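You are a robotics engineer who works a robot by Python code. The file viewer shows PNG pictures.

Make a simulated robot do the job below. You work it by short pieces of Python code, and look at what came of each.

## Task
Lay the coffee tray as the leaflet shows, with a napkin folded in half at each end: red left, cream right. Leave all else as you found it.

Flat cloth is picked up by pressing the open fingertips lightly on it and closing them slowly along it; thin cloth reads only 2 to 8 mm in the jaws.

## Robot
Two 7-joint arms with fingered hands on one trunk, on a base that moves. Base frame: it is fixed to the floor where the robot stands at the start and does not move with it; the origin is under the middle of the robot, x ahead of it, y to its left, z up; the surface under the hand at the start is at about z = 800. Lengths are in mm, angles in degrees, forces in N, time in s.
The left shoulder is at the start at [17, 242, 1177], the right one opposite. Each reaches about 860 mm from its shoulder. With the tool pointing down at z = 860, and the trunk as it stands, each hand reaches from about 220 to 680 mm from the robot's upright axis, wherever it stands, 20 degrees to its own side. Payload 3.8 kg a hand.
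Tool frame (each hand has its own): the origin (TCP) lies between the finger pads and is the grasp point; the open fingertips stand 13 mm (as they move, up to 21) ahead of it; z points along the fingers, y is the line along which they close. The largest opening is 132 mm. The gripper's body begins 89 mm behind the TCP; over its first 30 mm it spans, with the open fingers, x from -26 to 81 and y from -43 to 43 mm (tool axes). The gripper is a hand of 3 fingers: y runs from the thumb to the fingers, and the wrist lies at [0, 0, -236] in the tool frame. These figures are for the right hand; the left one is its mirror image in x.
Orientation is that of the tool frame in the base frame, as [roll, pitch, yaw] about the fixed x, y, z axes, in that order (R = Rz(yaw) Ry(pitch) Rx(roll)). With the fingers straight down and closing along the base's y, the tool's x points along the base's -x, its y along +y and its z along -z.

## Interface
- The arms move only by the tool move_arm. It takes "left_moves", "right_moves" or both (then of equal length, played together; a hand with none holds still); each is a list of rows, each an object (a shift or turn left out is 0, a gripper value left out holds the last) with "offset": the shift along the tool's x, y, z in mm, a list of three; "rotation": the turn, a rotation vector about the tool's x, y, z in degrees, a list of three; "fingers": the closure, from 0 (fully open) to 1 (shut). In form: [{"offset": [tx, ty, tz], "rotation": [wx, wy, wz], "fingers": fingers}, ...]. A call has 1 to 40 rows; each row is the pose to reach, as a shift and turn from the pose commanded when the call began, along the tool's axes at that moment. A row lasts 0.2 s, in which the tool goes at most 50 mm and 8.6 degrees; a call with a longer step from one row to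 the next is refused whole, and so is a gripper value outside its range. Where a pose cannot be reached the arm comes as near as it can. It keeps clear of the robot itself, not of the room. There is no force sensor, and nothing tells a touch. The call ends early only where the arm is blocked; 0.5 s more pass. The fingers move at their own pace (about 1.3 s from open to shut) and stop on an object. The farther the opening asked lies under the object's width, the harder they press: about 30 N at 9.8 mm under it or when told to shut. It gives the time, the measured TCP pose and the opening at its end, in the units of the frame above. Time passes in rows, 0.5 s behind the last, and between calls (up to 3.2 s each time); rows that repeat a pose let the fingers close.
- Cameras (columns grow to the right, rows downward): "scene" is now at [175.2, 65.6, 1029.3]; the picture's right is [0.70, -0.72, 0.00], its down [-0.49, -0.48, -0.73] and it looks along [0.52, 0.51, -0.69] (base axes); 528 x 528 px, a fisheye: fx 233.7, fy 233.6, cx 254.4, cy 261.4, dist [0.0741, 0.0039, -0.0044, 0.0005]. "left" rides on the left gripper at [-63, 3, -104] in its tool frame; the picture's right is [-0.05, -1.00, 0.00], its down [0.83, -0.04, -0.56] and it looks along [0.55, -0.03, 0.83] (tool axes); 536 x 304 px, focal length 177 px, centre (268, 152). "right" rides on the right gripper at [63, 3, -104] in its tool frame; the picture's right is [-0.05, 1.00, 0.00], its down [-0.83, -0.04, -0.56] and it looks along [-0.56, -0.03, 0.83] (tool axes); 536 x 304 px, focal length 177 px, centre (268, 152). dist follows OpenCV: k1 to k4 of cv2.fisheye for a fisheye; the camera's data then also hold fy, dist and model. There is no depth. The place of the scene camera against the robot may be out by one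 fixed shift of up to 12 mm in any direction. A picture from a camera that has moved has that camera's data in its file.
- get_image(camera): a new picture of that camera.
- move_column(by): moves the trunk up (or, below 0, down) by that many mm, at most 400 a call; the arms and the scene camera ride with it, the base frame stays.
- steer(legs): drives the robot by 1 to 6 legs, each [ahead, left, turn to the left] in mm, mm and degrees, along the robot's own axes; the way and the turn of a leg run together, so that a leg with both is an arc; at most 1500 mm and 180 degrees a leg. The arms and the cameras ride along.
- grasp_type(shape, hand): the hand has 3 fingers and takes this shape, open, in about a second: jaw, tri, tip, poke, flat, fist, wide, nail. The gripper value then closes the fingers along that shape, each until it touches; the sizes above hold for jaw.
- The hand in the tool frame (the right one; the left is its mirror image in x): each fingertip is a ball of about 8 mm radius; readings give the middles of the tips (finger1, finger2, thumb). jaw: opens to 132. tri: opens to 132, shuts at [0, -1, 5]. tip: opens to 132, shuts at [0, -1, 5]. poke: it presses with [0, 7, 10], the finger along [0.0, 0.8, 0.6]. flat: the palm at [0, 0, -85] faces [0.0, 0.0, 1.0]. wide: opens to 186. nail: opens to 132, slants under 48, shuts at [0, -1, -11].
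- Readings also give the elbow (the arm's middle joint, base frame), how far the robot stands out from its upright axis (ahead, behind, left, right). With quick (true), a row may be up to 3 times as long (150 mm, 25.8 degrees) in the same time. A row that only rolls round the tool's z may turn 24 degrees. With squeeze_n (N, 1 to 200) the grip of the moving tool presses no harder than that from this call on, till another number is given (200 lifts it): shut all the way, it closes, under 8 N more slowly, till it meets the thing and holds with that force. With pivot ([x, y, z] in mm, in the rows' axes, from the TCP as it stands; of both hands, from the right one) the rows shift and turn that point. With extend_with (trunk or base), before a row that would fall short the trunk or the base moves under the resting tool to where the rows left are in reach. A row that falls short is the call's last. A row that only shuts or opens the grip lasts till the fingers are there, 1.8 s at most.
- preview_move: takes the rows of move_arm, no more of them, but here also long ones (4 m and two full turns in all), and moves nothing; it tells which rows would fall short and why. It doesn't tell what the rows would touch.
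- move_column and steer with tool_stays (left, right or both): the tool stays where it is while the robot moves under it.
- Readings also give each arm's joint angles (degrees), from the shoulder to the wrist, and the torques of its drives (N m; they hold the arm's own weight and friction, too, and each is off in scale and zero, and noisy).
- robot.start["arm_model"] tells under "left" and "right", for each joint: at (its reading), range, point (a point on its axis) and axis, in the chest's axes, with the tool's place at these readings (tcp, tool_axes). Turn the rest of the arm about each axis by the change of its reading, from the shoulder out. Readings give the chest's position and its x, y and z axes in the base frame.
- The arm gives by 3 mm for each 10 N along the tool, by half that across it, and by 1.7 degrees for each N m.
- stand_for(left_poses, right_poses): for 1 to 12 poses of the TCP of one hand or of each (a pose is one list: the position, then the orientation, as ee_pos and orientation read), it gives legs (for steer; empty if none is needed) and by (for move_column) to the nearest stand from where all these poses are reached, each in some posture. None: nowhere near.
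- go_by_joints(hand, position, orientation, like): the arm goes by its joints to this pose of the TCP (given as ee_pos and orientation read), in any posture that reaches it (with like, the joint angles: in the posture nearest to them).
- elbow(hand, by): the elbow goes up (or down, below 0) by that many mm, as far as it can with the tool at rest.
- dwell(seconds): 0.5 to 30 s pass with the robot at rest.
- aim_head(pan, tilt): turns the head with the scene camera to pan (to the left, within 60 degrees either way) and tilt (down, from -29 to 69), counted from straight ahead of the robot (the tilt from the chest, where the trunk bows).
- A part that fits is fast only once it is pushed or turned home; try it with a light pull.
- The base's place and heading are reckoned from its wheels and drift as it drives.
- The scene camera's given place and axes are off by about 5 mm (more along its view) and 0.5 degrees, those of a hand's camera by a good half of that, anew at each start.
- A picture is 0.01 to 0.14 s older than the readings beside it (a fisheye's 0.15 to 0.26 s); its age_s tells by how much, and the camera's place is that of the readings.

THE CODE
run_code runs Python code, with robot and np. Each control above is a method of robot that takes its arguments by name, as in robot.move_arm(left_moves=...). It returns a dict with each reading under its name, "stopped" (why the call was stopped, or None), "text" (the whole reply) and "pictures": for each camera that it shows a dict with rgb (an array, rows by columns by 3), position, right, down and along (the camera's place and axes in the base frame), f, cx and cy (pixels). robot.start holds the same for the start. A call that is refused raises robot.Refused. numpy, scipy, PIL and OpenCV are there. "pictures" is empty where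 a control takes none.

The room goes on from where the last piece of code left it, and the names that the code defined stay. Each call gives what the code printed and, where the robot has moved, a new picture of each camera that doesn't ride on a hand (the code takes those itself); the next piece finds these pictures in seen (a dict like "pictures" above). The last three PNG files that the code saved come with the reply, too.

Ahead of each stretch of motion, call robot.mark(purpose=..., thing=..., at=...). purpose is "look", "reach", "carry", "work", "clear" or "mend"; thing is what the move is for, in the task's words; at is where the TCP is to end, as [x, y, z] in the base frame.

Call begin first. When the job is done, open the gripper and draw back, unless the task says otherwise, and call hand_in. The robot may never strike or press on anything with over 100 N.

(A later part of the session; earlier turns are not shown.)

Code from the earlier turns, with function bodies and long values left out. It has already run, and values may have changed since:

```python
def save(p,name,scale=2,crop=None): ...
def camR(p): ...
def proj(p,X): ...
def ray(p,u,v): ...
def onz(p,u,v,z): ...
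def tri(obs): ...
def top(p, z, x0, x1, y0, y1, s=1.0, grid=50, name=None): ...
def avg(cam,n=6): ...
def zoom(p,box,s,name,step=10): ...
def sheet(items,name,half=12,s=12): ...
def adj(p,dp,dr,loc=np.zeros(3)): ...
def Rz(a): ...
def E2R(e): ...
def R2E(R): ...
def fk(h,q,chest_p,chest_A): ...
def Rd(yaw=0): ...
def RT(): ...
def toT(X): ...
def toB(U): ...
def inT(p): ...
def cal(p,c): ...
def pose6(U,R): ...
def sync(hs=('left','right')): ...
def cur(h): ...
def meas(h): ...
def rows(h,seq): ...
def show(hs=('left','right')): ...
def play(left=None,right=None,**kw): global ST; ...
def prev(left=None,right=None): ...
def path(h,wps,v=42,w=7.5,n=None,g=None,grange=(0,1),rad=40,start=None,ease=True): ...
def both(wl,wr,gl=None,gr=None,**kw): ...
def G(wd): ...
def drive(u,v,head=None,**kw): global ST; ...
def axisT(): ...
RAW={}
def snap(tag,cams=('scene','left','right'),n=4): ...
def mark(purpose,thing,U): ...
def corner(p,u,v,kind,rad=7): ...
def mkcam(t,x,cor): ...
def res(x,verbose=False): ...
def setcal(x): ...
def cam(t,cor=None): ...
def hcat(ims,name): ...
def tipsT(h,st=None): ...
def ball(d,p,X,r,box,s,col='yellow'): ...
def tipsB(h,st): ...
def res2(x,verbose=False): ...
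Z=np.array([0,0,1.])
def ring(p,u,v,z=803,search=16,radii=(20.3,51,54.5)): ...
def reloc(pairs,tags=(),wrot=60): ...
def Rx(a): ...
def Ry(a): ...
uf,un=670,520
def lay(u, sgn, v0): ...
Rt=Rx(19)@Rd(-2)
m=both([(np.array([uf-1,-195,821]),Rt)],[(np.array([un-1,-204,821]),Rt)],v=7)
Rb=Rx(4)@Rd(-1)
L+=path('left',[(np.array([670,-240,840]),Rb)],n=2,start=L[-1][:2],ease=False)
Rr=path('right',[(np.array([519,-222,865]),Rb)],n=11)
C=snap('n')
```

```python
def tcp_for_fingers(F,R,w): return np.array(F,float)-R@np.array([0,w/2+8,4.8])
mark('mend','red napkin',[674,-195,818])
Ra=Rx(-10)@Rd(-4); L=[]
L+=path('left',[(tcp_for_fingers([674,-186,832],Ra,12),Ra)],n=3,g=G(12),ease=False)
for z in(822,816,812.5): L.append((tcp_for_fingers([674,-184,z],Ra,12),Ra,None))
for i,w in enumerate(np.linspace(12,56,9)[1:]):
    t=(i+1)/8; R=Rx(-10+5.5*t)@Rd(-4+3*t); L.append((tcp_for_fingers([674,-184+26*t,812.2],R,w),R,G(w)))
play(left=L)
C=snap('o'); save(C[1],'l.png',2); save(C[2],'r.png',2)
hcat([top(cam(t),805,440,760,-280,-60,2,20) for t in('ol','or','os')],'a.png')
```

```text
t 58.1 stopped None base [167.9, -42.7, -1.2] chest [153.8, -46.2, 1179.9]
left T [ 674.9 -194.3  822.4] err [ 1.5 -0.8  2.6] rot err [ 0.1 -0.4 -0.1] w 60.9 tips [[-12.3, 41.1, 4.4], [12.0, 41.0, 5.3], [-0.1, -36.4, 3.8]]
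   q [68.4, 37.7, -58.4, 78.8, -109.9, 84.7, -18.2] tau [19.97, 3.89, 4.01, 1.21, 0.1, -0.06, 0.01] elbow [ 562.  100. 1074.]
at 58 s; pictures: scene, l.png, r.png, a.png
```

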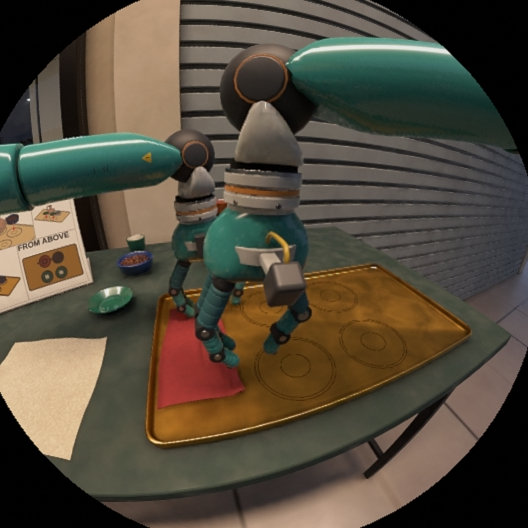

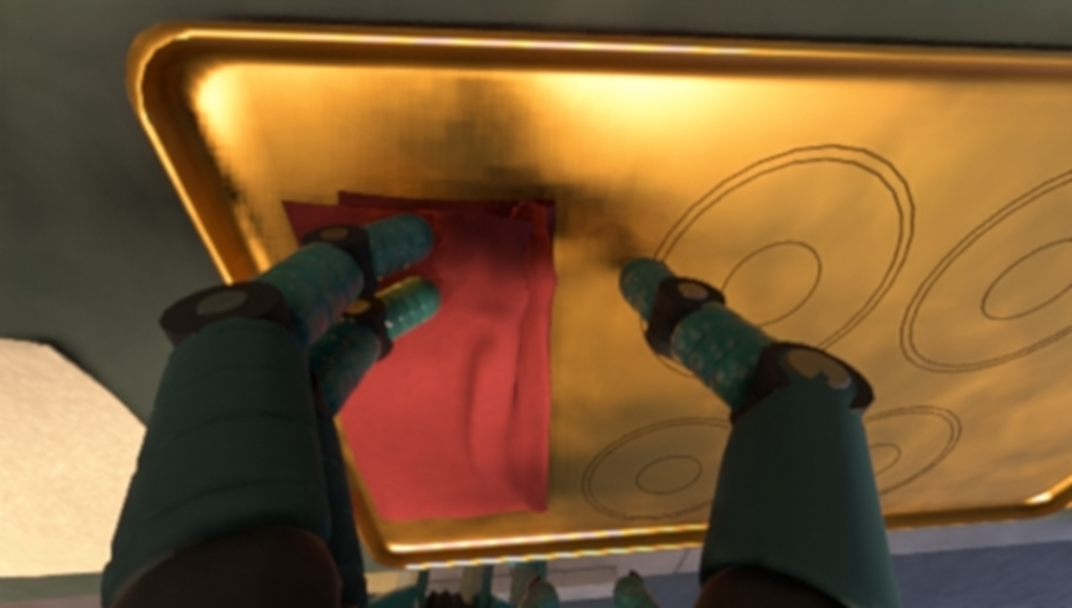

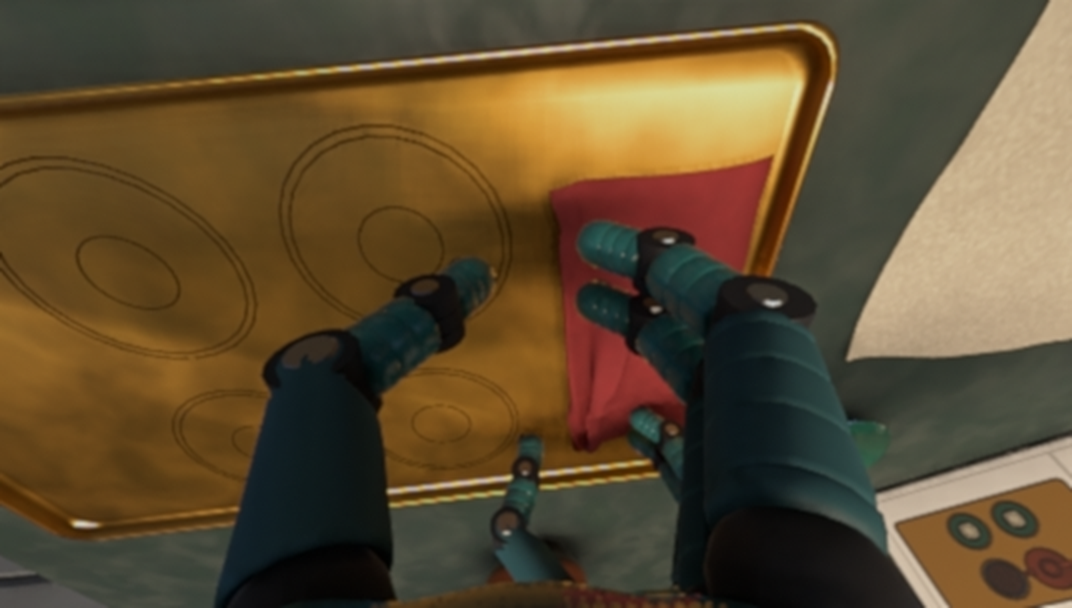

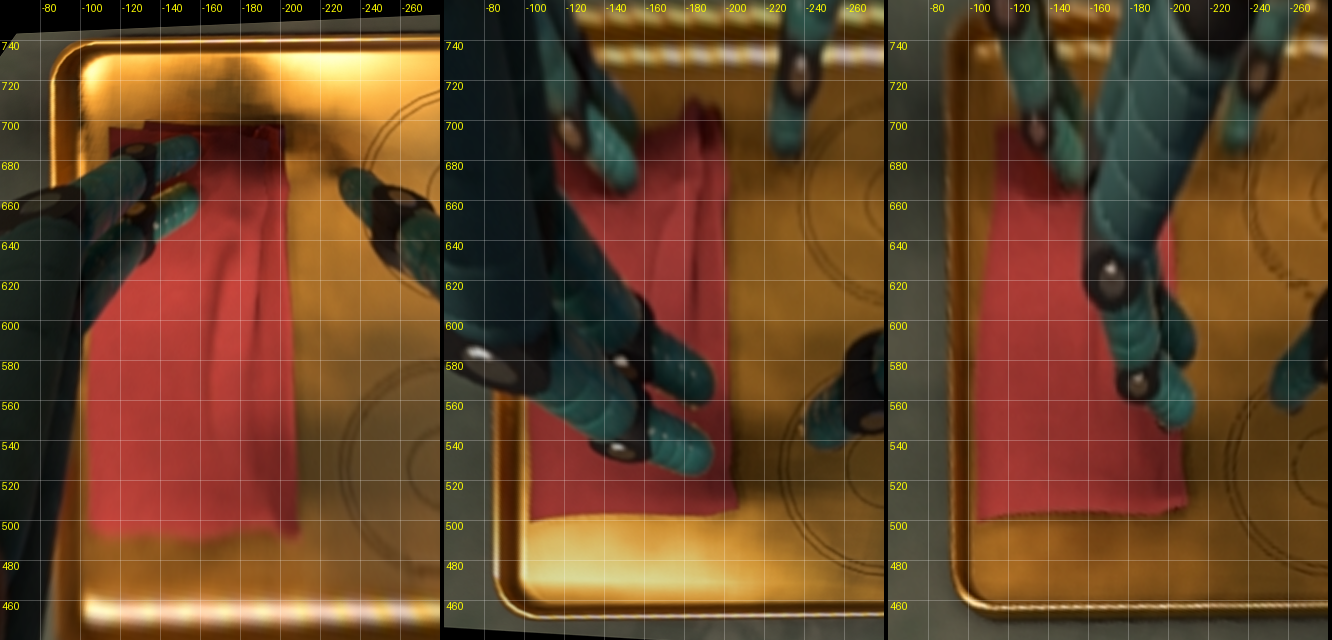

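```python
ax=axisT(); print(ax); off=np.array([88-ax[0],192-ax[1],0])
mark('clear','red napkin',np.array([622,92,915])-off)
pl=cur('left'); 
m=both([(pl[0]+30*Z,pl[1]),(np.array([622,92,915])-off,Rd())],[(np.array([470,92,915])-off,Rd())],gl=G(36),gr=G(36),grange=(.5,1),v=30)
play(**m)
C=snap('p')
mark('reach','cream napkin',[622,92,915])
drive(88,192); show()
C=snap('q'); save(C[1],'l.png',2); save(C[2],'r.png',2)
hcat([top(cam(t),802,410,690,-50,230,2,20) for t in('ql','qr')]+[top(cam('pl'),805,440,720,-280,-60,2,20)],'a.png')
```

```text
[ 143.4381369  -105.72626302  -22.46821454]
t 59.8 stopped None base [167.9, -42.7, -1.2] chest [154.3, -46.0, 1179.8]
left T [ 678.2 -205.6  913.7] err [ 0.8  0.1 -1.3] rot err [-0.1  0.1  0.1] w 35.0 tips [[-12.8, 24.9, 4.8], [11.7, 25.6, 5.0], [-0.3, -24.9, 4.0]]
   q [78.4, 37.2, -56.9, 77.6, -104.2, 96.4, -14.8] tau [26.24, 5.02, 6.9, 1.21, 0.0, -0.04, -0.18] elbow [ 572.   69. 1121.]
right T [ 525.6 -203.2  915.7] err [0.2 2.5 0.7] rot err [ 0.1  0.1 -0.2] w 35.6 tips [[11.6, 26.3, 5.7], [-12.4, 26.3, 4.6], [0.3, -27.0, 3.6]]
   q [92.4, 23.5, -75.0, 93.2, 85.5, -87.5, -24.3] tau [16.09, 3.23, 5.67, 0.26, -0.07, -0.27, -0.13] elbow [ 381. -464. 1166.]
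leg [-165.  254.    0.] 0 stopped None axis T [ 89.7 192.5 -22.8]
t 62.8 stopped None base [9.6, 215.7, -1.5] chest [-3.4, 213.0, 1178.1]
left T [625.9  87.  913.7] err [0. 0. 0.] rot err [0. 0. 0.] w 36.6 tips [[-12.1, 26.7, 4.2], [11.4, 26.3, 5.2], [0.2, -26.5, 3.6]]
   q [78.5, 37.3, -56.9, 77.6, -104.2, 96.3, -14.8] tau [26.62, 4.15, 6.28, 0.96, 0.02, 0.07, -0.08] elbow [ 526.  371. 1122.]
right T [474.   90.4 915.9] err [0. 0. 0.] rot err [0. 0. 0.] w 35.6 tips [[11.6, 26.3, 5.7], [-12.4, 26.3, 4.6], [0.3, -27.0, 3.6]]
   q [92.4, 23.5, -75.0, 93.2, 85.5, -87.5, -24.3] tau [15.72, 3.19, 5.83, 0.09, 0.0, -0.24, -0.15] elbow [ 324. -167. 1168.]
at 63 s; pictures: scene, l.png, r.png, a.png
```

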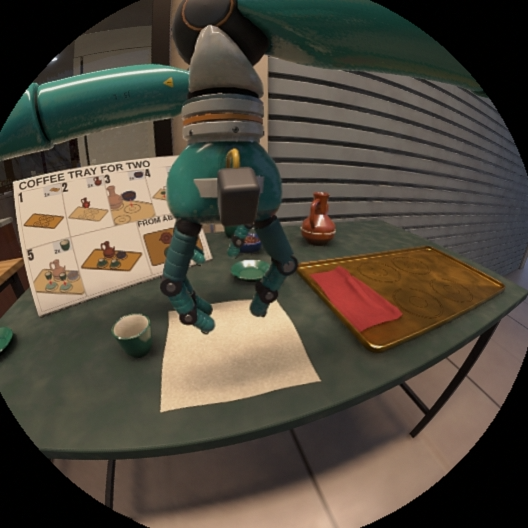

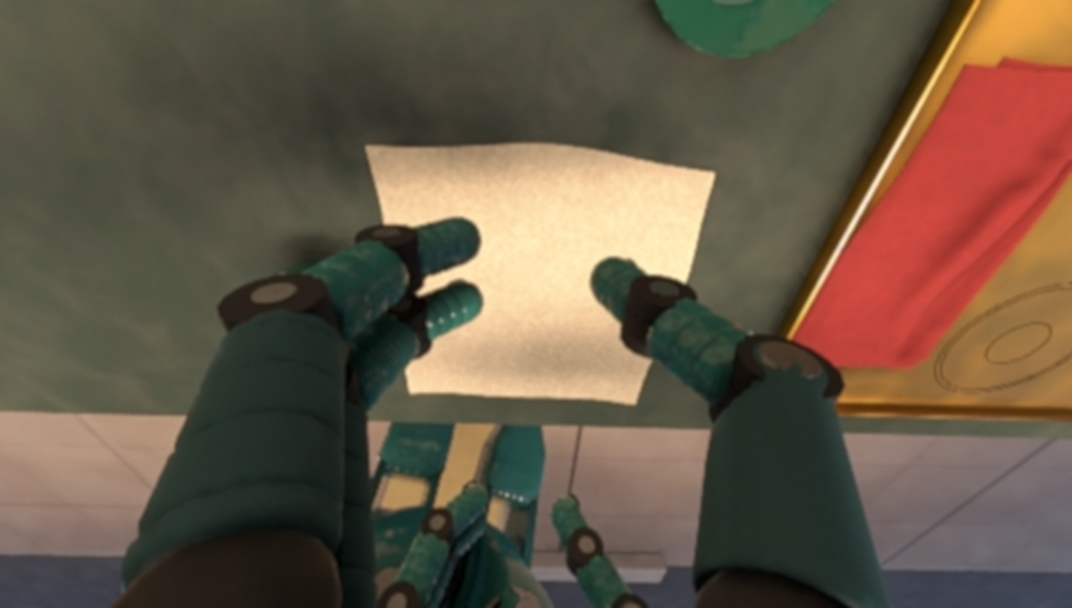

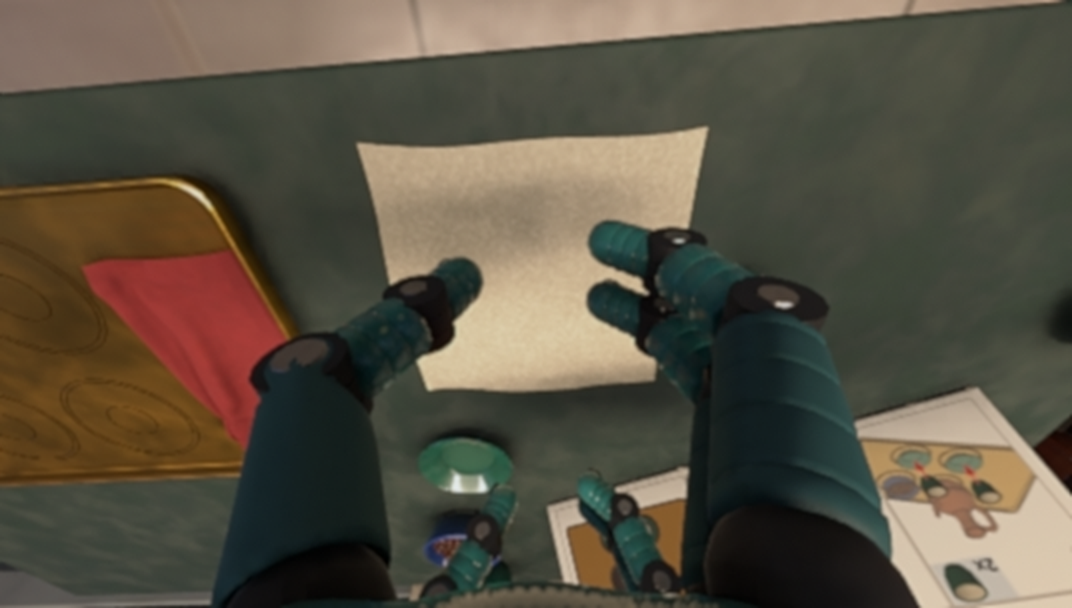

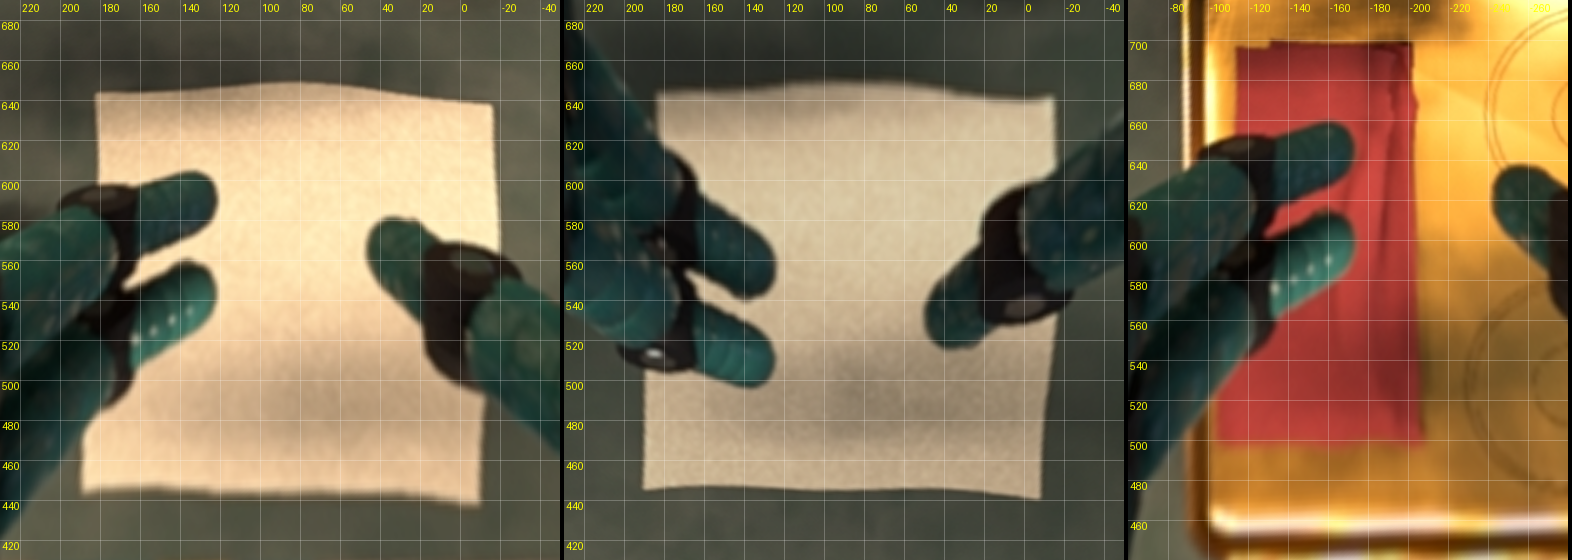

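```python
Rn=Rx(0.7)@Rd(-3); pf=np.array([623.5,82.,0]); pn=np.array([470.5,90.5,0])
mark('reach','cream napkin',pf+812*Z)
m=both([(pf+822*Z,Rn)],[(pn+822*Z,Rn)],v=32)
for z in(817,814,812): m['left'].append((pf+z*Z,Rn,None)); m['right'].append((pn+z*Z,Rn,None))
play(**m)
mark('work','cream napkin',pf+812*Z)
ws=[32,28,24,20]
play(left=[(pf+(811.8+0.3*(i%2)-.05*i)*Z,Rn,G(w)) for i,w in enumerate(ws)],right=[(pn+(811.8+0.3*(i%2)-.05*i)*Z,Rn,G(w)) for i,w in enumerate(ws)])
C=snap('r',n=2); save(C[1],'l.png',2); save(C[2],'r.png',2)
hcat([top(cam(t),802,410,690,-50,230,2,20) for t in('rl','rr')],'a.png')
```

```text
t 64.5 stopped None base [9.3, 216.1, -1.5] chest [-4.1, 214.0, 1178.9]
left T [623.2  82.9 814.9] err [-0.3  0.9  2.9] rot err [-0.3 -0.1  0.1] w 36.9 tips [[-12.1, 26.7, 4.2], [11.4, 26.3, 5.2], [0.2, -26.5, 3.6]]
   q [72.5, 32.0, -62.3, 70.5, -109.8, 86.7, -19.8] tau [20.78, 3.1, 4.39, 1.84, 0.35, -0.02, 0.0] elbow [ 509.  359. 1080.]
right T [469.5  89.7 813.9] err [-1.  -0.8  1.9] rot err [-0.2 -0.   0.2] w 36.2 tips [[11.6, 26.3, 5.7], [-12.4, 26.3, 4.6], [0.3, -27.0, 3.6]]
   q [83.4, 19.9, -81.3, 88.5, 76.2, -79.9, -24.1] tau [12.64, 2.29, 3.31, 0.09, -0.2, -0.12, -0.2] elbow [ 315. -158. 1108.]
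t 66.9 stopped None base [9.4, 216.1, -1.5] chest [-2.6, 212.2, 1179.0]
left T [622.7  83.3 813. ] err [-0.8  1.3  1. ] rot err [-0.2 -0.   0.1] w 16.4 tips [[-12.6, 13.5, 3.1], [12.1, 13.0, 2.9], [-0.2, -11.1, 1.5]]
   q [72.4, 32.0, -62.4, 70.6, -109.7, 86.7, -19.7] tau [25.21, 3.72, 5.91, 1.57, 0.09, -0.2, -0.1] elbow [ 512.  355. 1079.]
right T [470.4  91.7 814.4] err [-0.1  1.2  2.4] rot err [-0.2 -0.2  0. ] w 18.4 tips [[11.4, 16.5, 4.8], [-11.2, 17.5, 4.6], [-0.1, -16.6, 2.9]]
   q [83.4, 20.1, -81.2, 88.8, 76.1, -79.8, -23.8] tau [13.81, 1.59, 3.87, 0.68, -0.11, -0.07, -0.14] elbow [ 315. -158. 1107.]
at 67 s; pictures: scene, l.png, r.png, a.png
```

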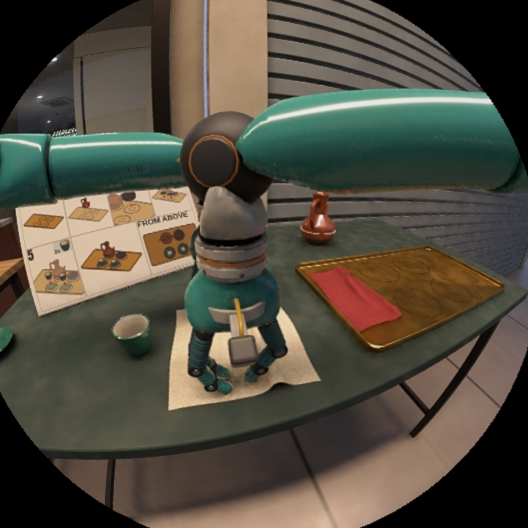

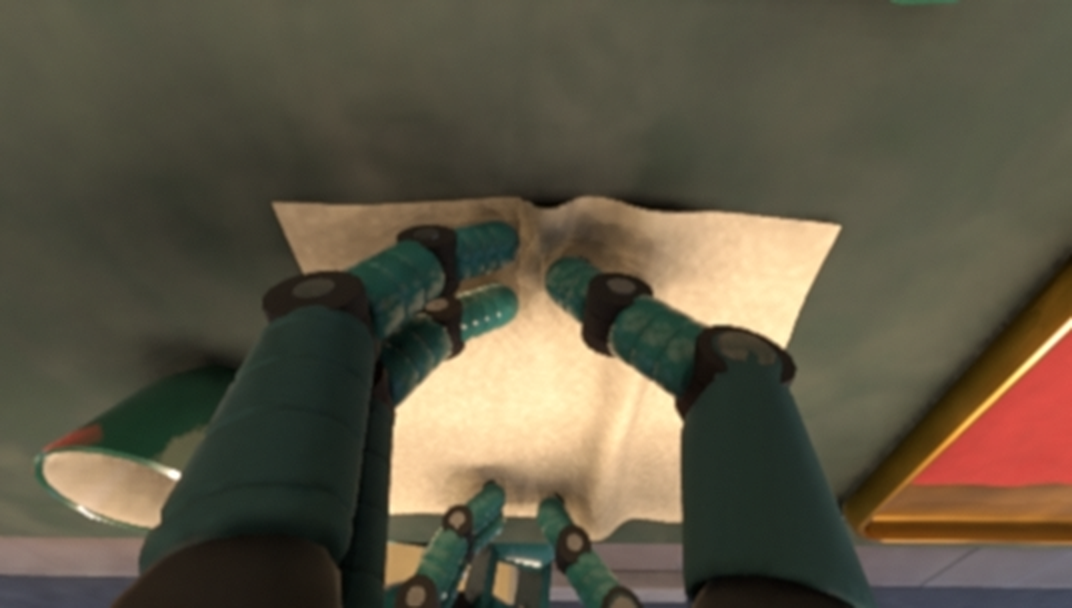

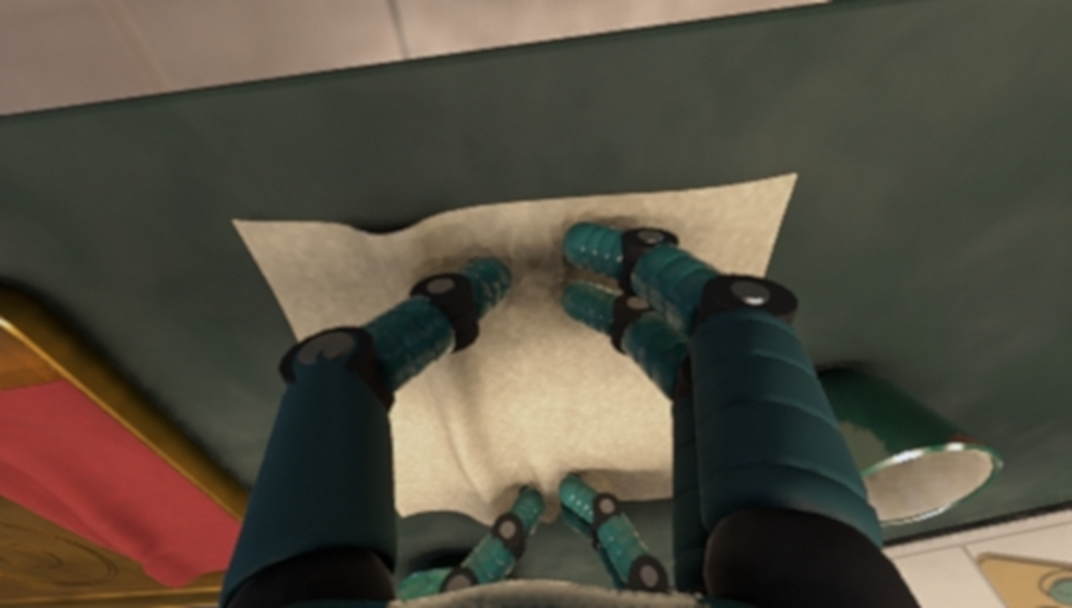

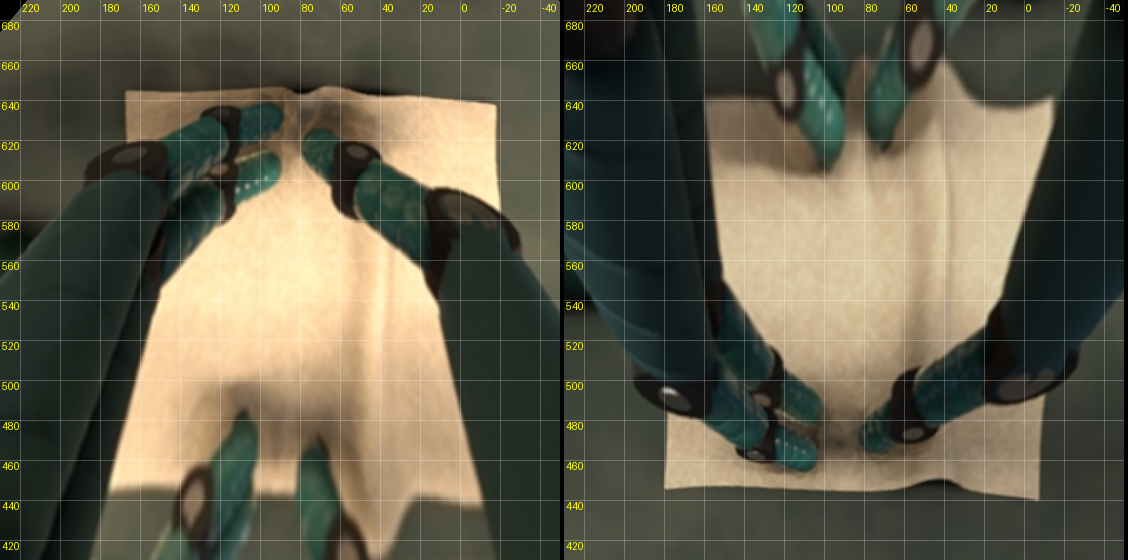

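```python
mark('mend','cream napkin',pf+811*Z)
def pinch_rows(p,spec,yaw=-3): return [(p+z*Z,Rx(t)@Rd(yaw),None if w is None else G(w)) for w,z,t in spec]
spec=[(26,812.0,.7),(32,811.7,.7),(37,812,.7),(41,811.6,1.0),(None,810.6,1.6)]
play(left=pinch_rows(pf,spec),right=pinch_rows(pn,spec))
C=snap('s',n=2)
spec=[(37,810.3,1.7),(33,810.6,1.9),(29,810.3,2.1),(25,810.5,2.3)]
play(left=pinch_rows(pf,spec),right=pinch_rows(pn,spec))
C=snap('t',n=2); save(C[1],'l.png',2); save(C[2],'r.png',2)
hcat([top(cam(t),802,410,690,-50,230,1.6,20) for t in('sl','sr','tl','tr')],'a.png')
```

```text
t 70.5 stopped None base [9.3, 216.1, -1.5] chest [-4.4, 213.1, 1179.5]
left T [621.6  82.3 812.5] err [-1.9  0.3  1.9] rot err [-0.6 -0.2  0.1] w 43.3 tips [[-11.9, 27.8, 4.9], [11.3, 29.6, 4.6], [0.5, -28.3, 3.0]]
   q [72.9, 31.4, -62.7, 69.9, -109.9, 87.1, -19.7] tau [19.42, 4.49, 2.51, 0.81, -0.22, 1.05, -0.04] elbow [ 510.  350. 1083.]
right T [470.1  94.2 813.4] err [-0.4  3.7  2.8] rot err [ 0.2 -0.2  0.3] w 40.1 tips [[12.4, 28.8, 4.7], [-12.9, 27.5, 4.4], [-0.4, -24.4, 1.8]]
   q [82.9, 20.2, -80.8, 88.6, 76.3, -79.0, -24.5] tau [12.42, 3.29, 2.13, -0.58, -0.3, -1.04, -0.09] elbow [ 309. -160. 1106.]
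t 72.4 stopped None base [9.4, 216.1, -1.5] chest [-4.2, 212.0, 1179.2]
left T [622.4  81.9 813. ] err [-1.1 -0.1  2.5] rot err [-0.4 -0.1 -0.1] w 21.4 tips [[-12.3, 16.1, 4.0], [11.4, 15.7, 3.5], [-0.4, -14.8, 2.6]]
   q [73.3, 30.9, -63.1, 69.0, -109.9, 87.6, -20.0] tau [20.85, 5.25, 4.2, 0.78, -0.31, 0.43, -0.08] elbow [ 511.  351. 1082.]
right T [469.2  93.  813.6] err [-1.3  2.5  3.1] rot err [-0.  -0.5  0.1] w 21.6 tips [[11.8, 19.7, 5.5], [-12.3, 20.5, 4.5], [-0.3, -16.4, 2.7]]
   q [82.6, 20.9, -80.7, 89.6, 76.0, -78.6, -24.3] tau [12.66, 2.9, 2.56, 0.05, -0.11, -0.77, -0.08] elbow [ 309. -164. 1105.]
at 72 s; pictures: scene, l.png, r.png, a.png
```

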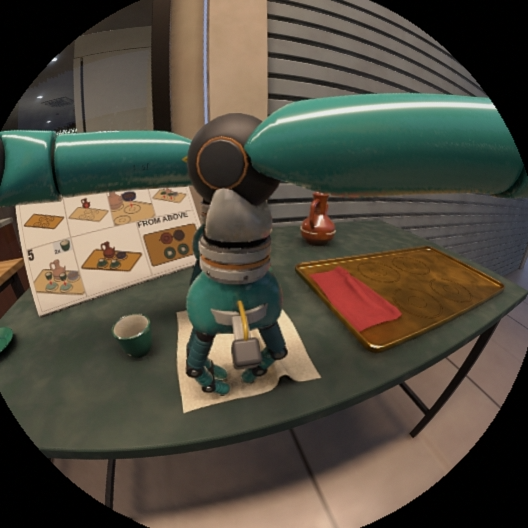

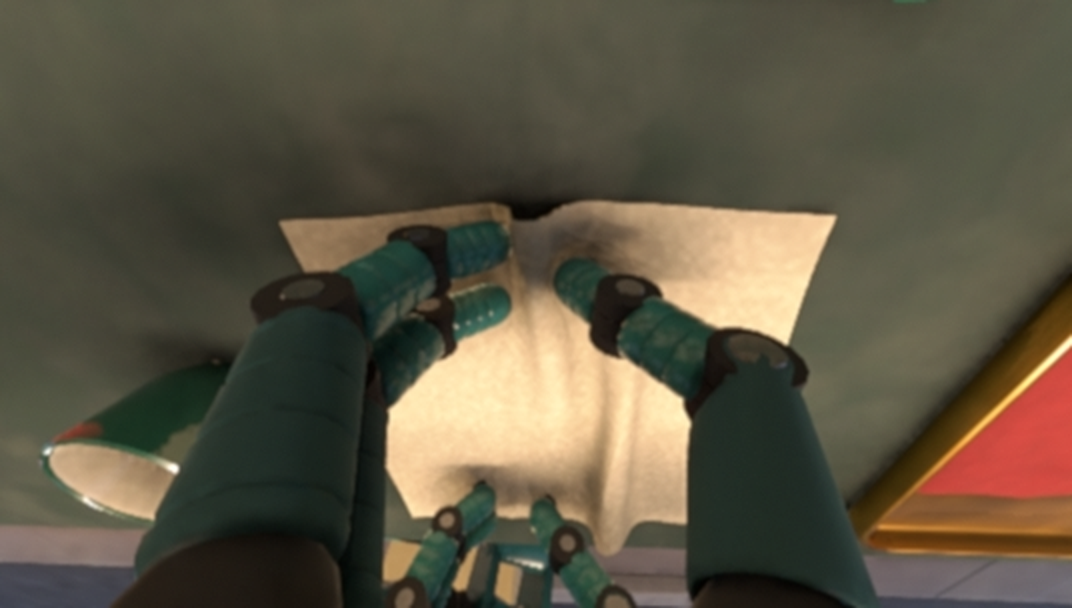

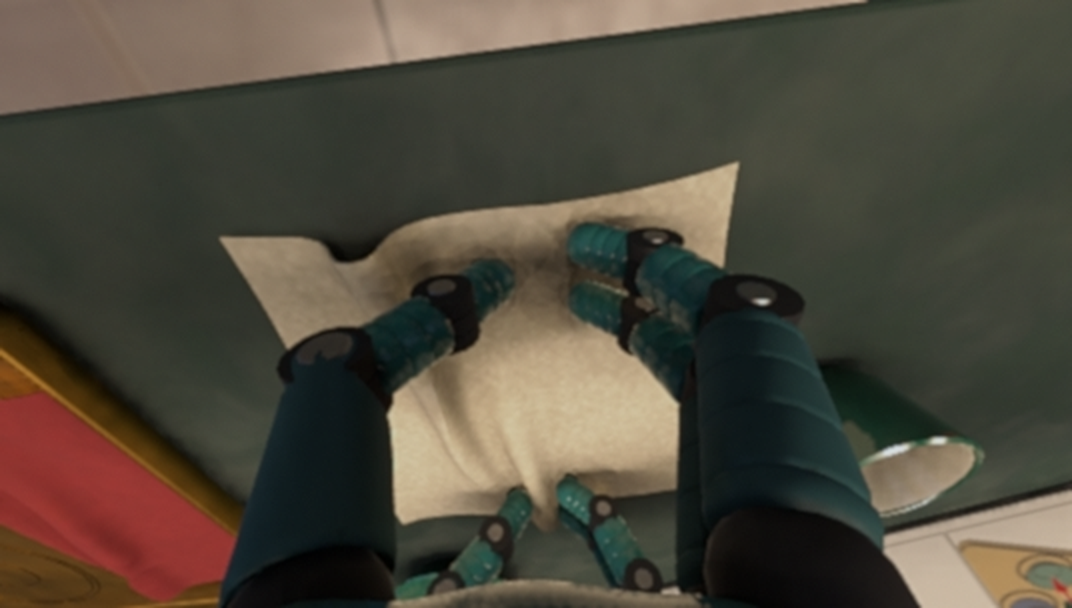

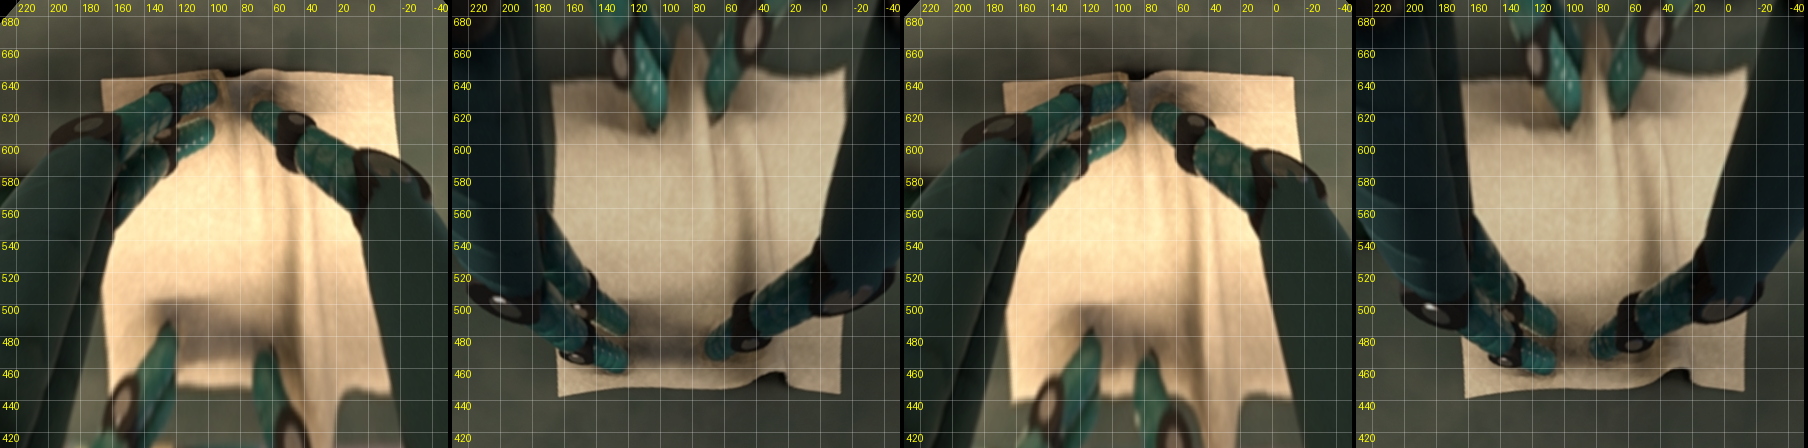

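```python
mark('mend','cream napkin',pf+813*Z)
L=[(pf+[0,dv,z],Rx(t)@Rd(-3),None if w is None else G(w)) for dv,z,t,w in[(0,812.5,1.5,None),(-1,813.2,1,None),(-2,813.0,1,18),(-2.5,812.8,1,13),(-2.5,812.5,1,8),(-2.5,812.3,1,4),(-2.5,812.5,1,0)]]
Rr=[(pn+[0,dv,z],Rx(t)@Rd(-3),None) for dv,z,t in[(1,812.5,1.5),(2,813.6,.7),(6,813.6,.7),(11,813.6,.7),(16,813.6,.7),(21,813.6,.7),(24,813.6,.7)]]
play(left=L,right=Rr)
C=snap('u',n=2); save(C[1],'l.png',2); save(C[2],'r.png',2)
hcat([top(cam(t),802,410,690,-50,230,2,20) for t in('ul','ur')],'a.png')
```

```text
t 74.3 stopped None base [9.3, 216.1, -1.5] chest [-3.9, 212.1, 1179.2]
left T [622.5  81.5 812.7] err [-1.   2.   0.2] rot err [ 0.1 -0.1 -0.1] w 7.3 tips [[-12.2, 6.9, 3.0], [12.0, 6.1, 1.7], [0.5, -2.5, -1.7]]
   q [73.0, 31.3, -62.8, 69.6, -109.8, 87.0, -20.0] tau [25.6, 4.11, 6.39, 1.43, 0.02, 0.0, -0.03] elbow [ 511.  350. 1081.]
right T [470.2 114.6 815.1] err [-0.3  0.1  1.5] rot err [-0.2 -0.1 -0.1] w 25.7 tips [[11.4, 20.6, 3.9], [-12.3, 20.5, 4.5], [-0.4, -24.2, 5.6]]
   q [84.0, 16.5, -81.0, 86.6, 75.8, -80.6, -22.3] tau [14.22, -0.21, 4.45, 0.8, 0.11, 0.34, -0.12] elbow [ 319. -144. 1108.]
at 74 s; pictures: scene, l.png, r.png, a.png
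```

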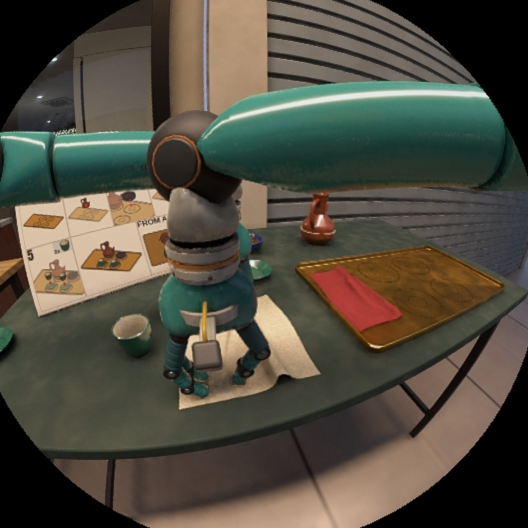

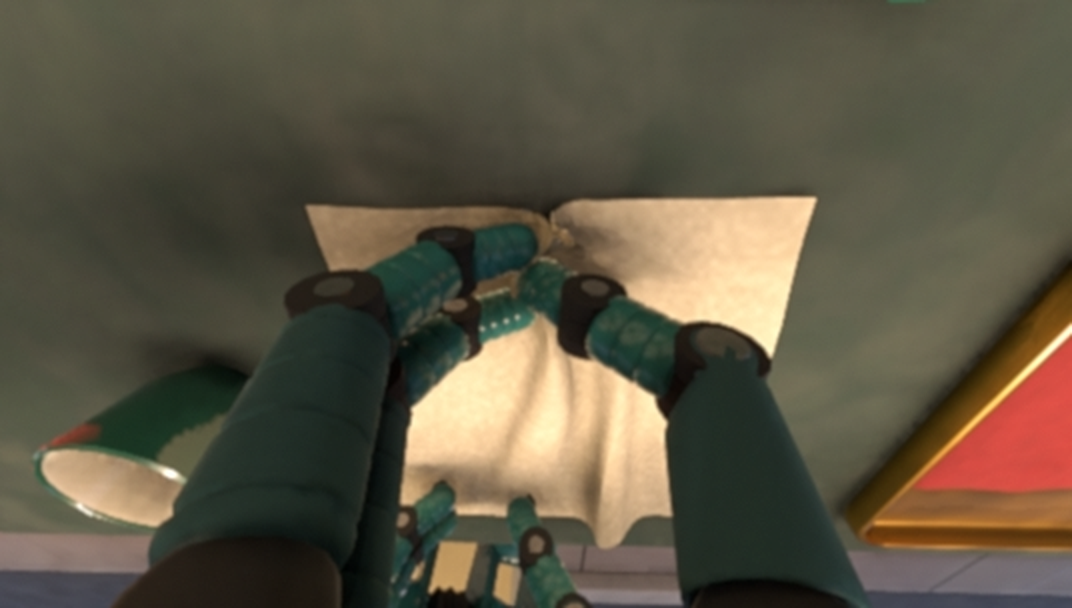

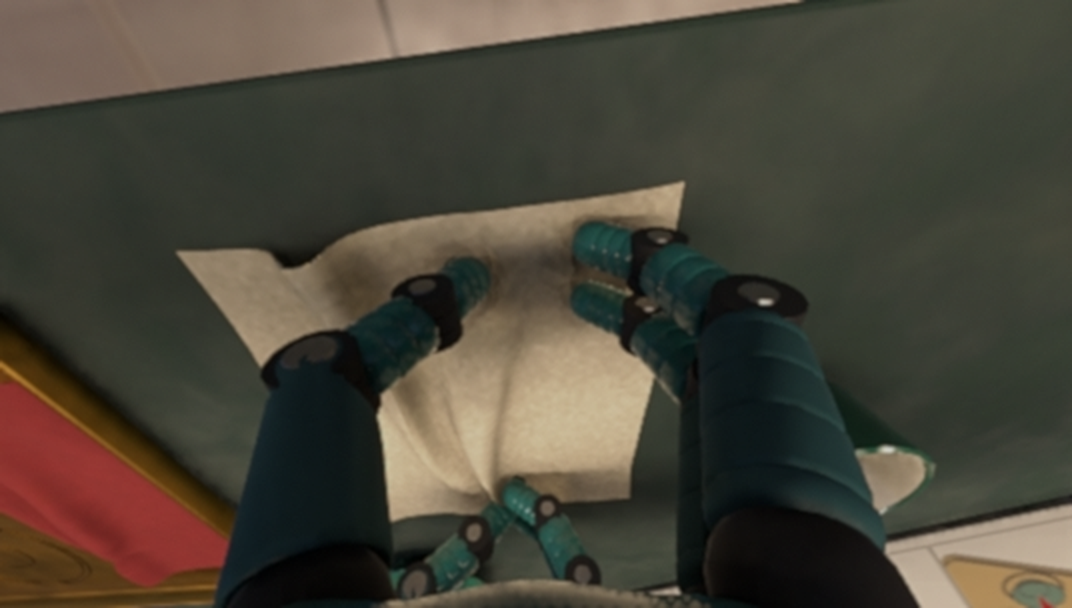

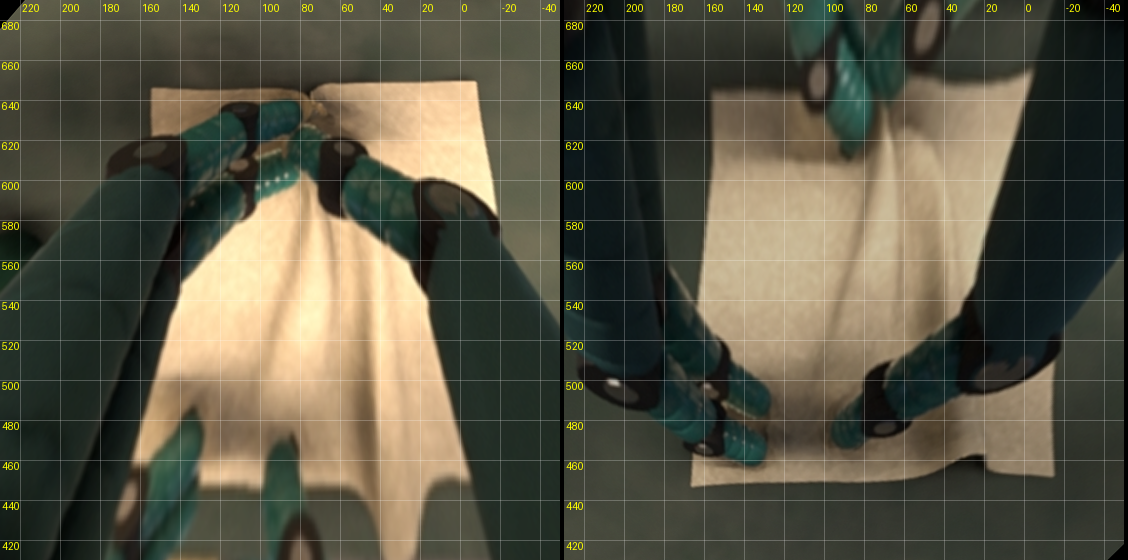

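```python
mark('mend','cream napkin',[470,130,816])
Rf=Rx(-3)@Rd(-3)
Rr=[(tcp_for_fingers([472,134,814],Rf,25),Rf,None)]
for v_,z in[(134,811.3),(137,810.8),(141,810.5),(145,810.3),(149,810.1),(153,810)]: Rr.append((tcp_for_fingers([472,v_,z],Rf,25),Rf,None))
play(right=Rr); print(tipsT('right').round(1))
C=snap('v',n=2); save(C[1],'l.png',2); save(C[2],'r.png',2)
hcat([top(cam(t),802,410,690,-50,230,2,20) for t in('vl','vr')],'a.png')
```

```text
t 76.1 stopped None base [9.3, 216.1, -1.5] chest [-3.8, 212.4, 1179.3]
right T [468.5 132.8 815.5] err [-2.4  0.  -0.4] rot err [ 0.1 -0.1 -0.1] w 25.5 tips [[12.1, 19.4, 4.5], [-12.3, 20.5, 4.5], [0.4, -21.9, 3.5]]
   q [86.4, 11.7, -82.7, 83.6, 75.9, -82.6, -19.6] tau [15.46, 1.39, 5.26, 0.5, -0.08, -0.2, -0.17] elbow [ 328. -116. 1109.]
[[457.5 152.6 810. ]
 [481.9 152.4 810. ]
 [466.9 110.8 813.1]]
at 76 s; pictures: scene, l.png, r.png, a.png
```

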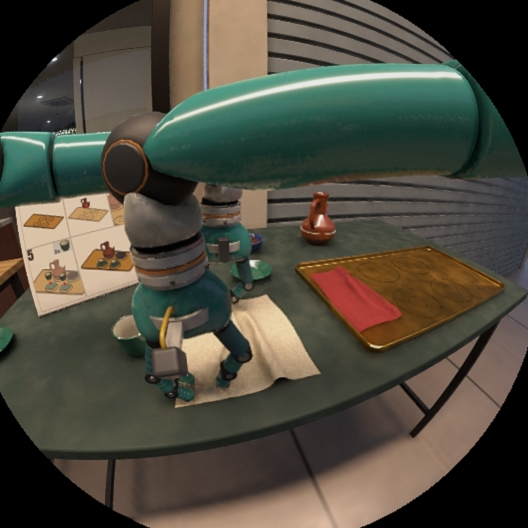

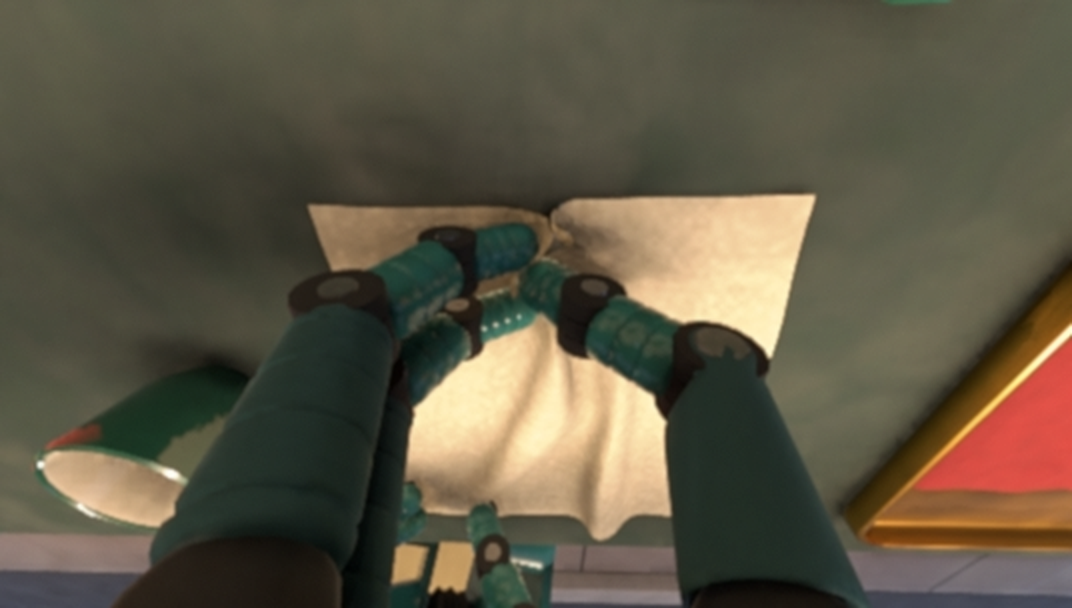

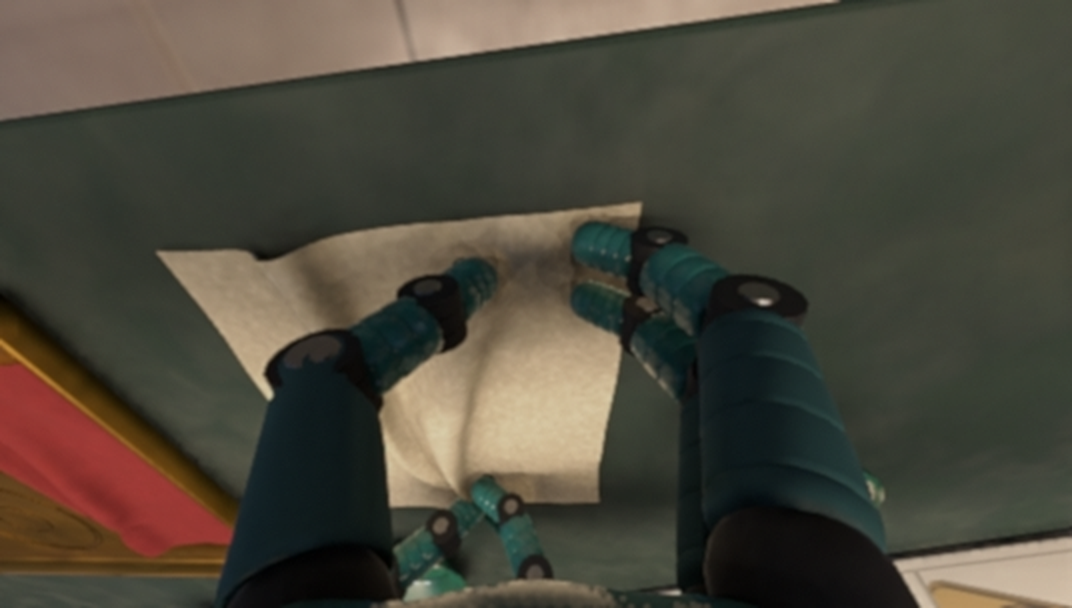

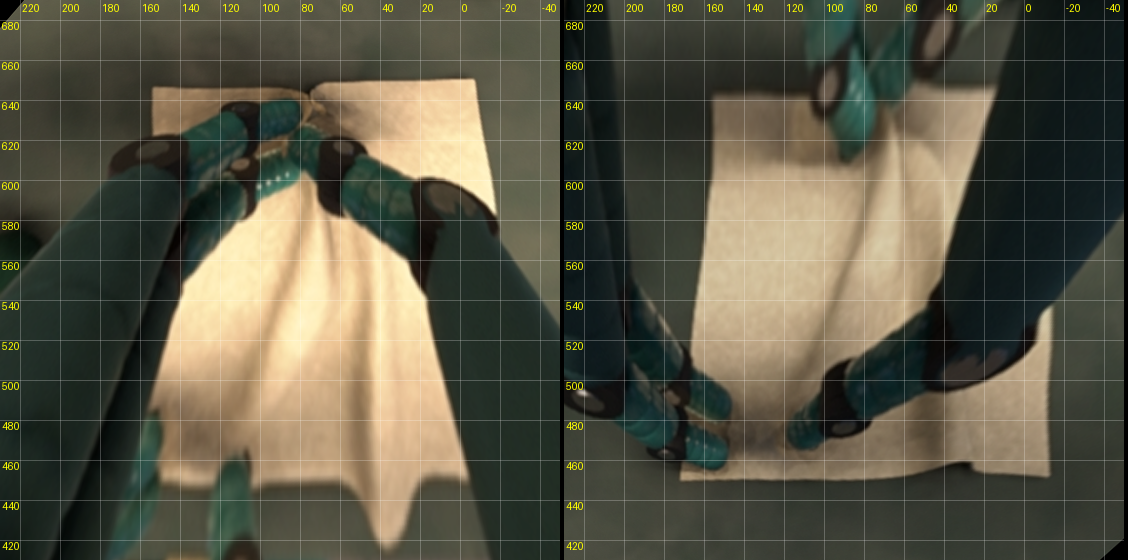

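```python
mark('mend','cream napkin',[471,146,815])
Rr=[]
for v_,z in[(156,809.9),(159,809.8),(162,809.7),(165,809.7),(167,809.7)]: Rr.append((tcp_for_fingers([474,v_,z],Rf,25),Rf,None))
play(right=Rr); print(tipsT('right').round(1))
C=snap('w',n=2); save(C[1],'l.png',2); save(C[2],'r.png',2)
hcat([top(cam(t),802,410,690,-50,230,2,20) for t in('wl','wr')],'a.png')
```

```text
t 77.5 stopped None base [9.4, 216.1, -1.5] chest [-3.9, 212.2, 1179.3]
right T [472.5 146.1 815. ] err [-0.4 -0.7 -0.6] rot err [ 0.1 -0.1 -0.1] w 25.6 tips [[11.8, 18.7, 4.4], [-11.8, 19.4, 5.1], [0.4, -21.9, 3.5]]
   q [86.7, 9.3, -82.5, 81.0, 75.9, -82.6, -19.8] tau [14.42, -0.07, 5.02, 0.49, 0.06, 0.11, -0.17] elbow [ 331.  -95. 1107.]
[[461.7 165.1 809.6]
 [485.3 164.5 809. ]
 [470.9 124.1 812.6]]
at 77 s; pictures: scene, l.png, r.png, a.png
```

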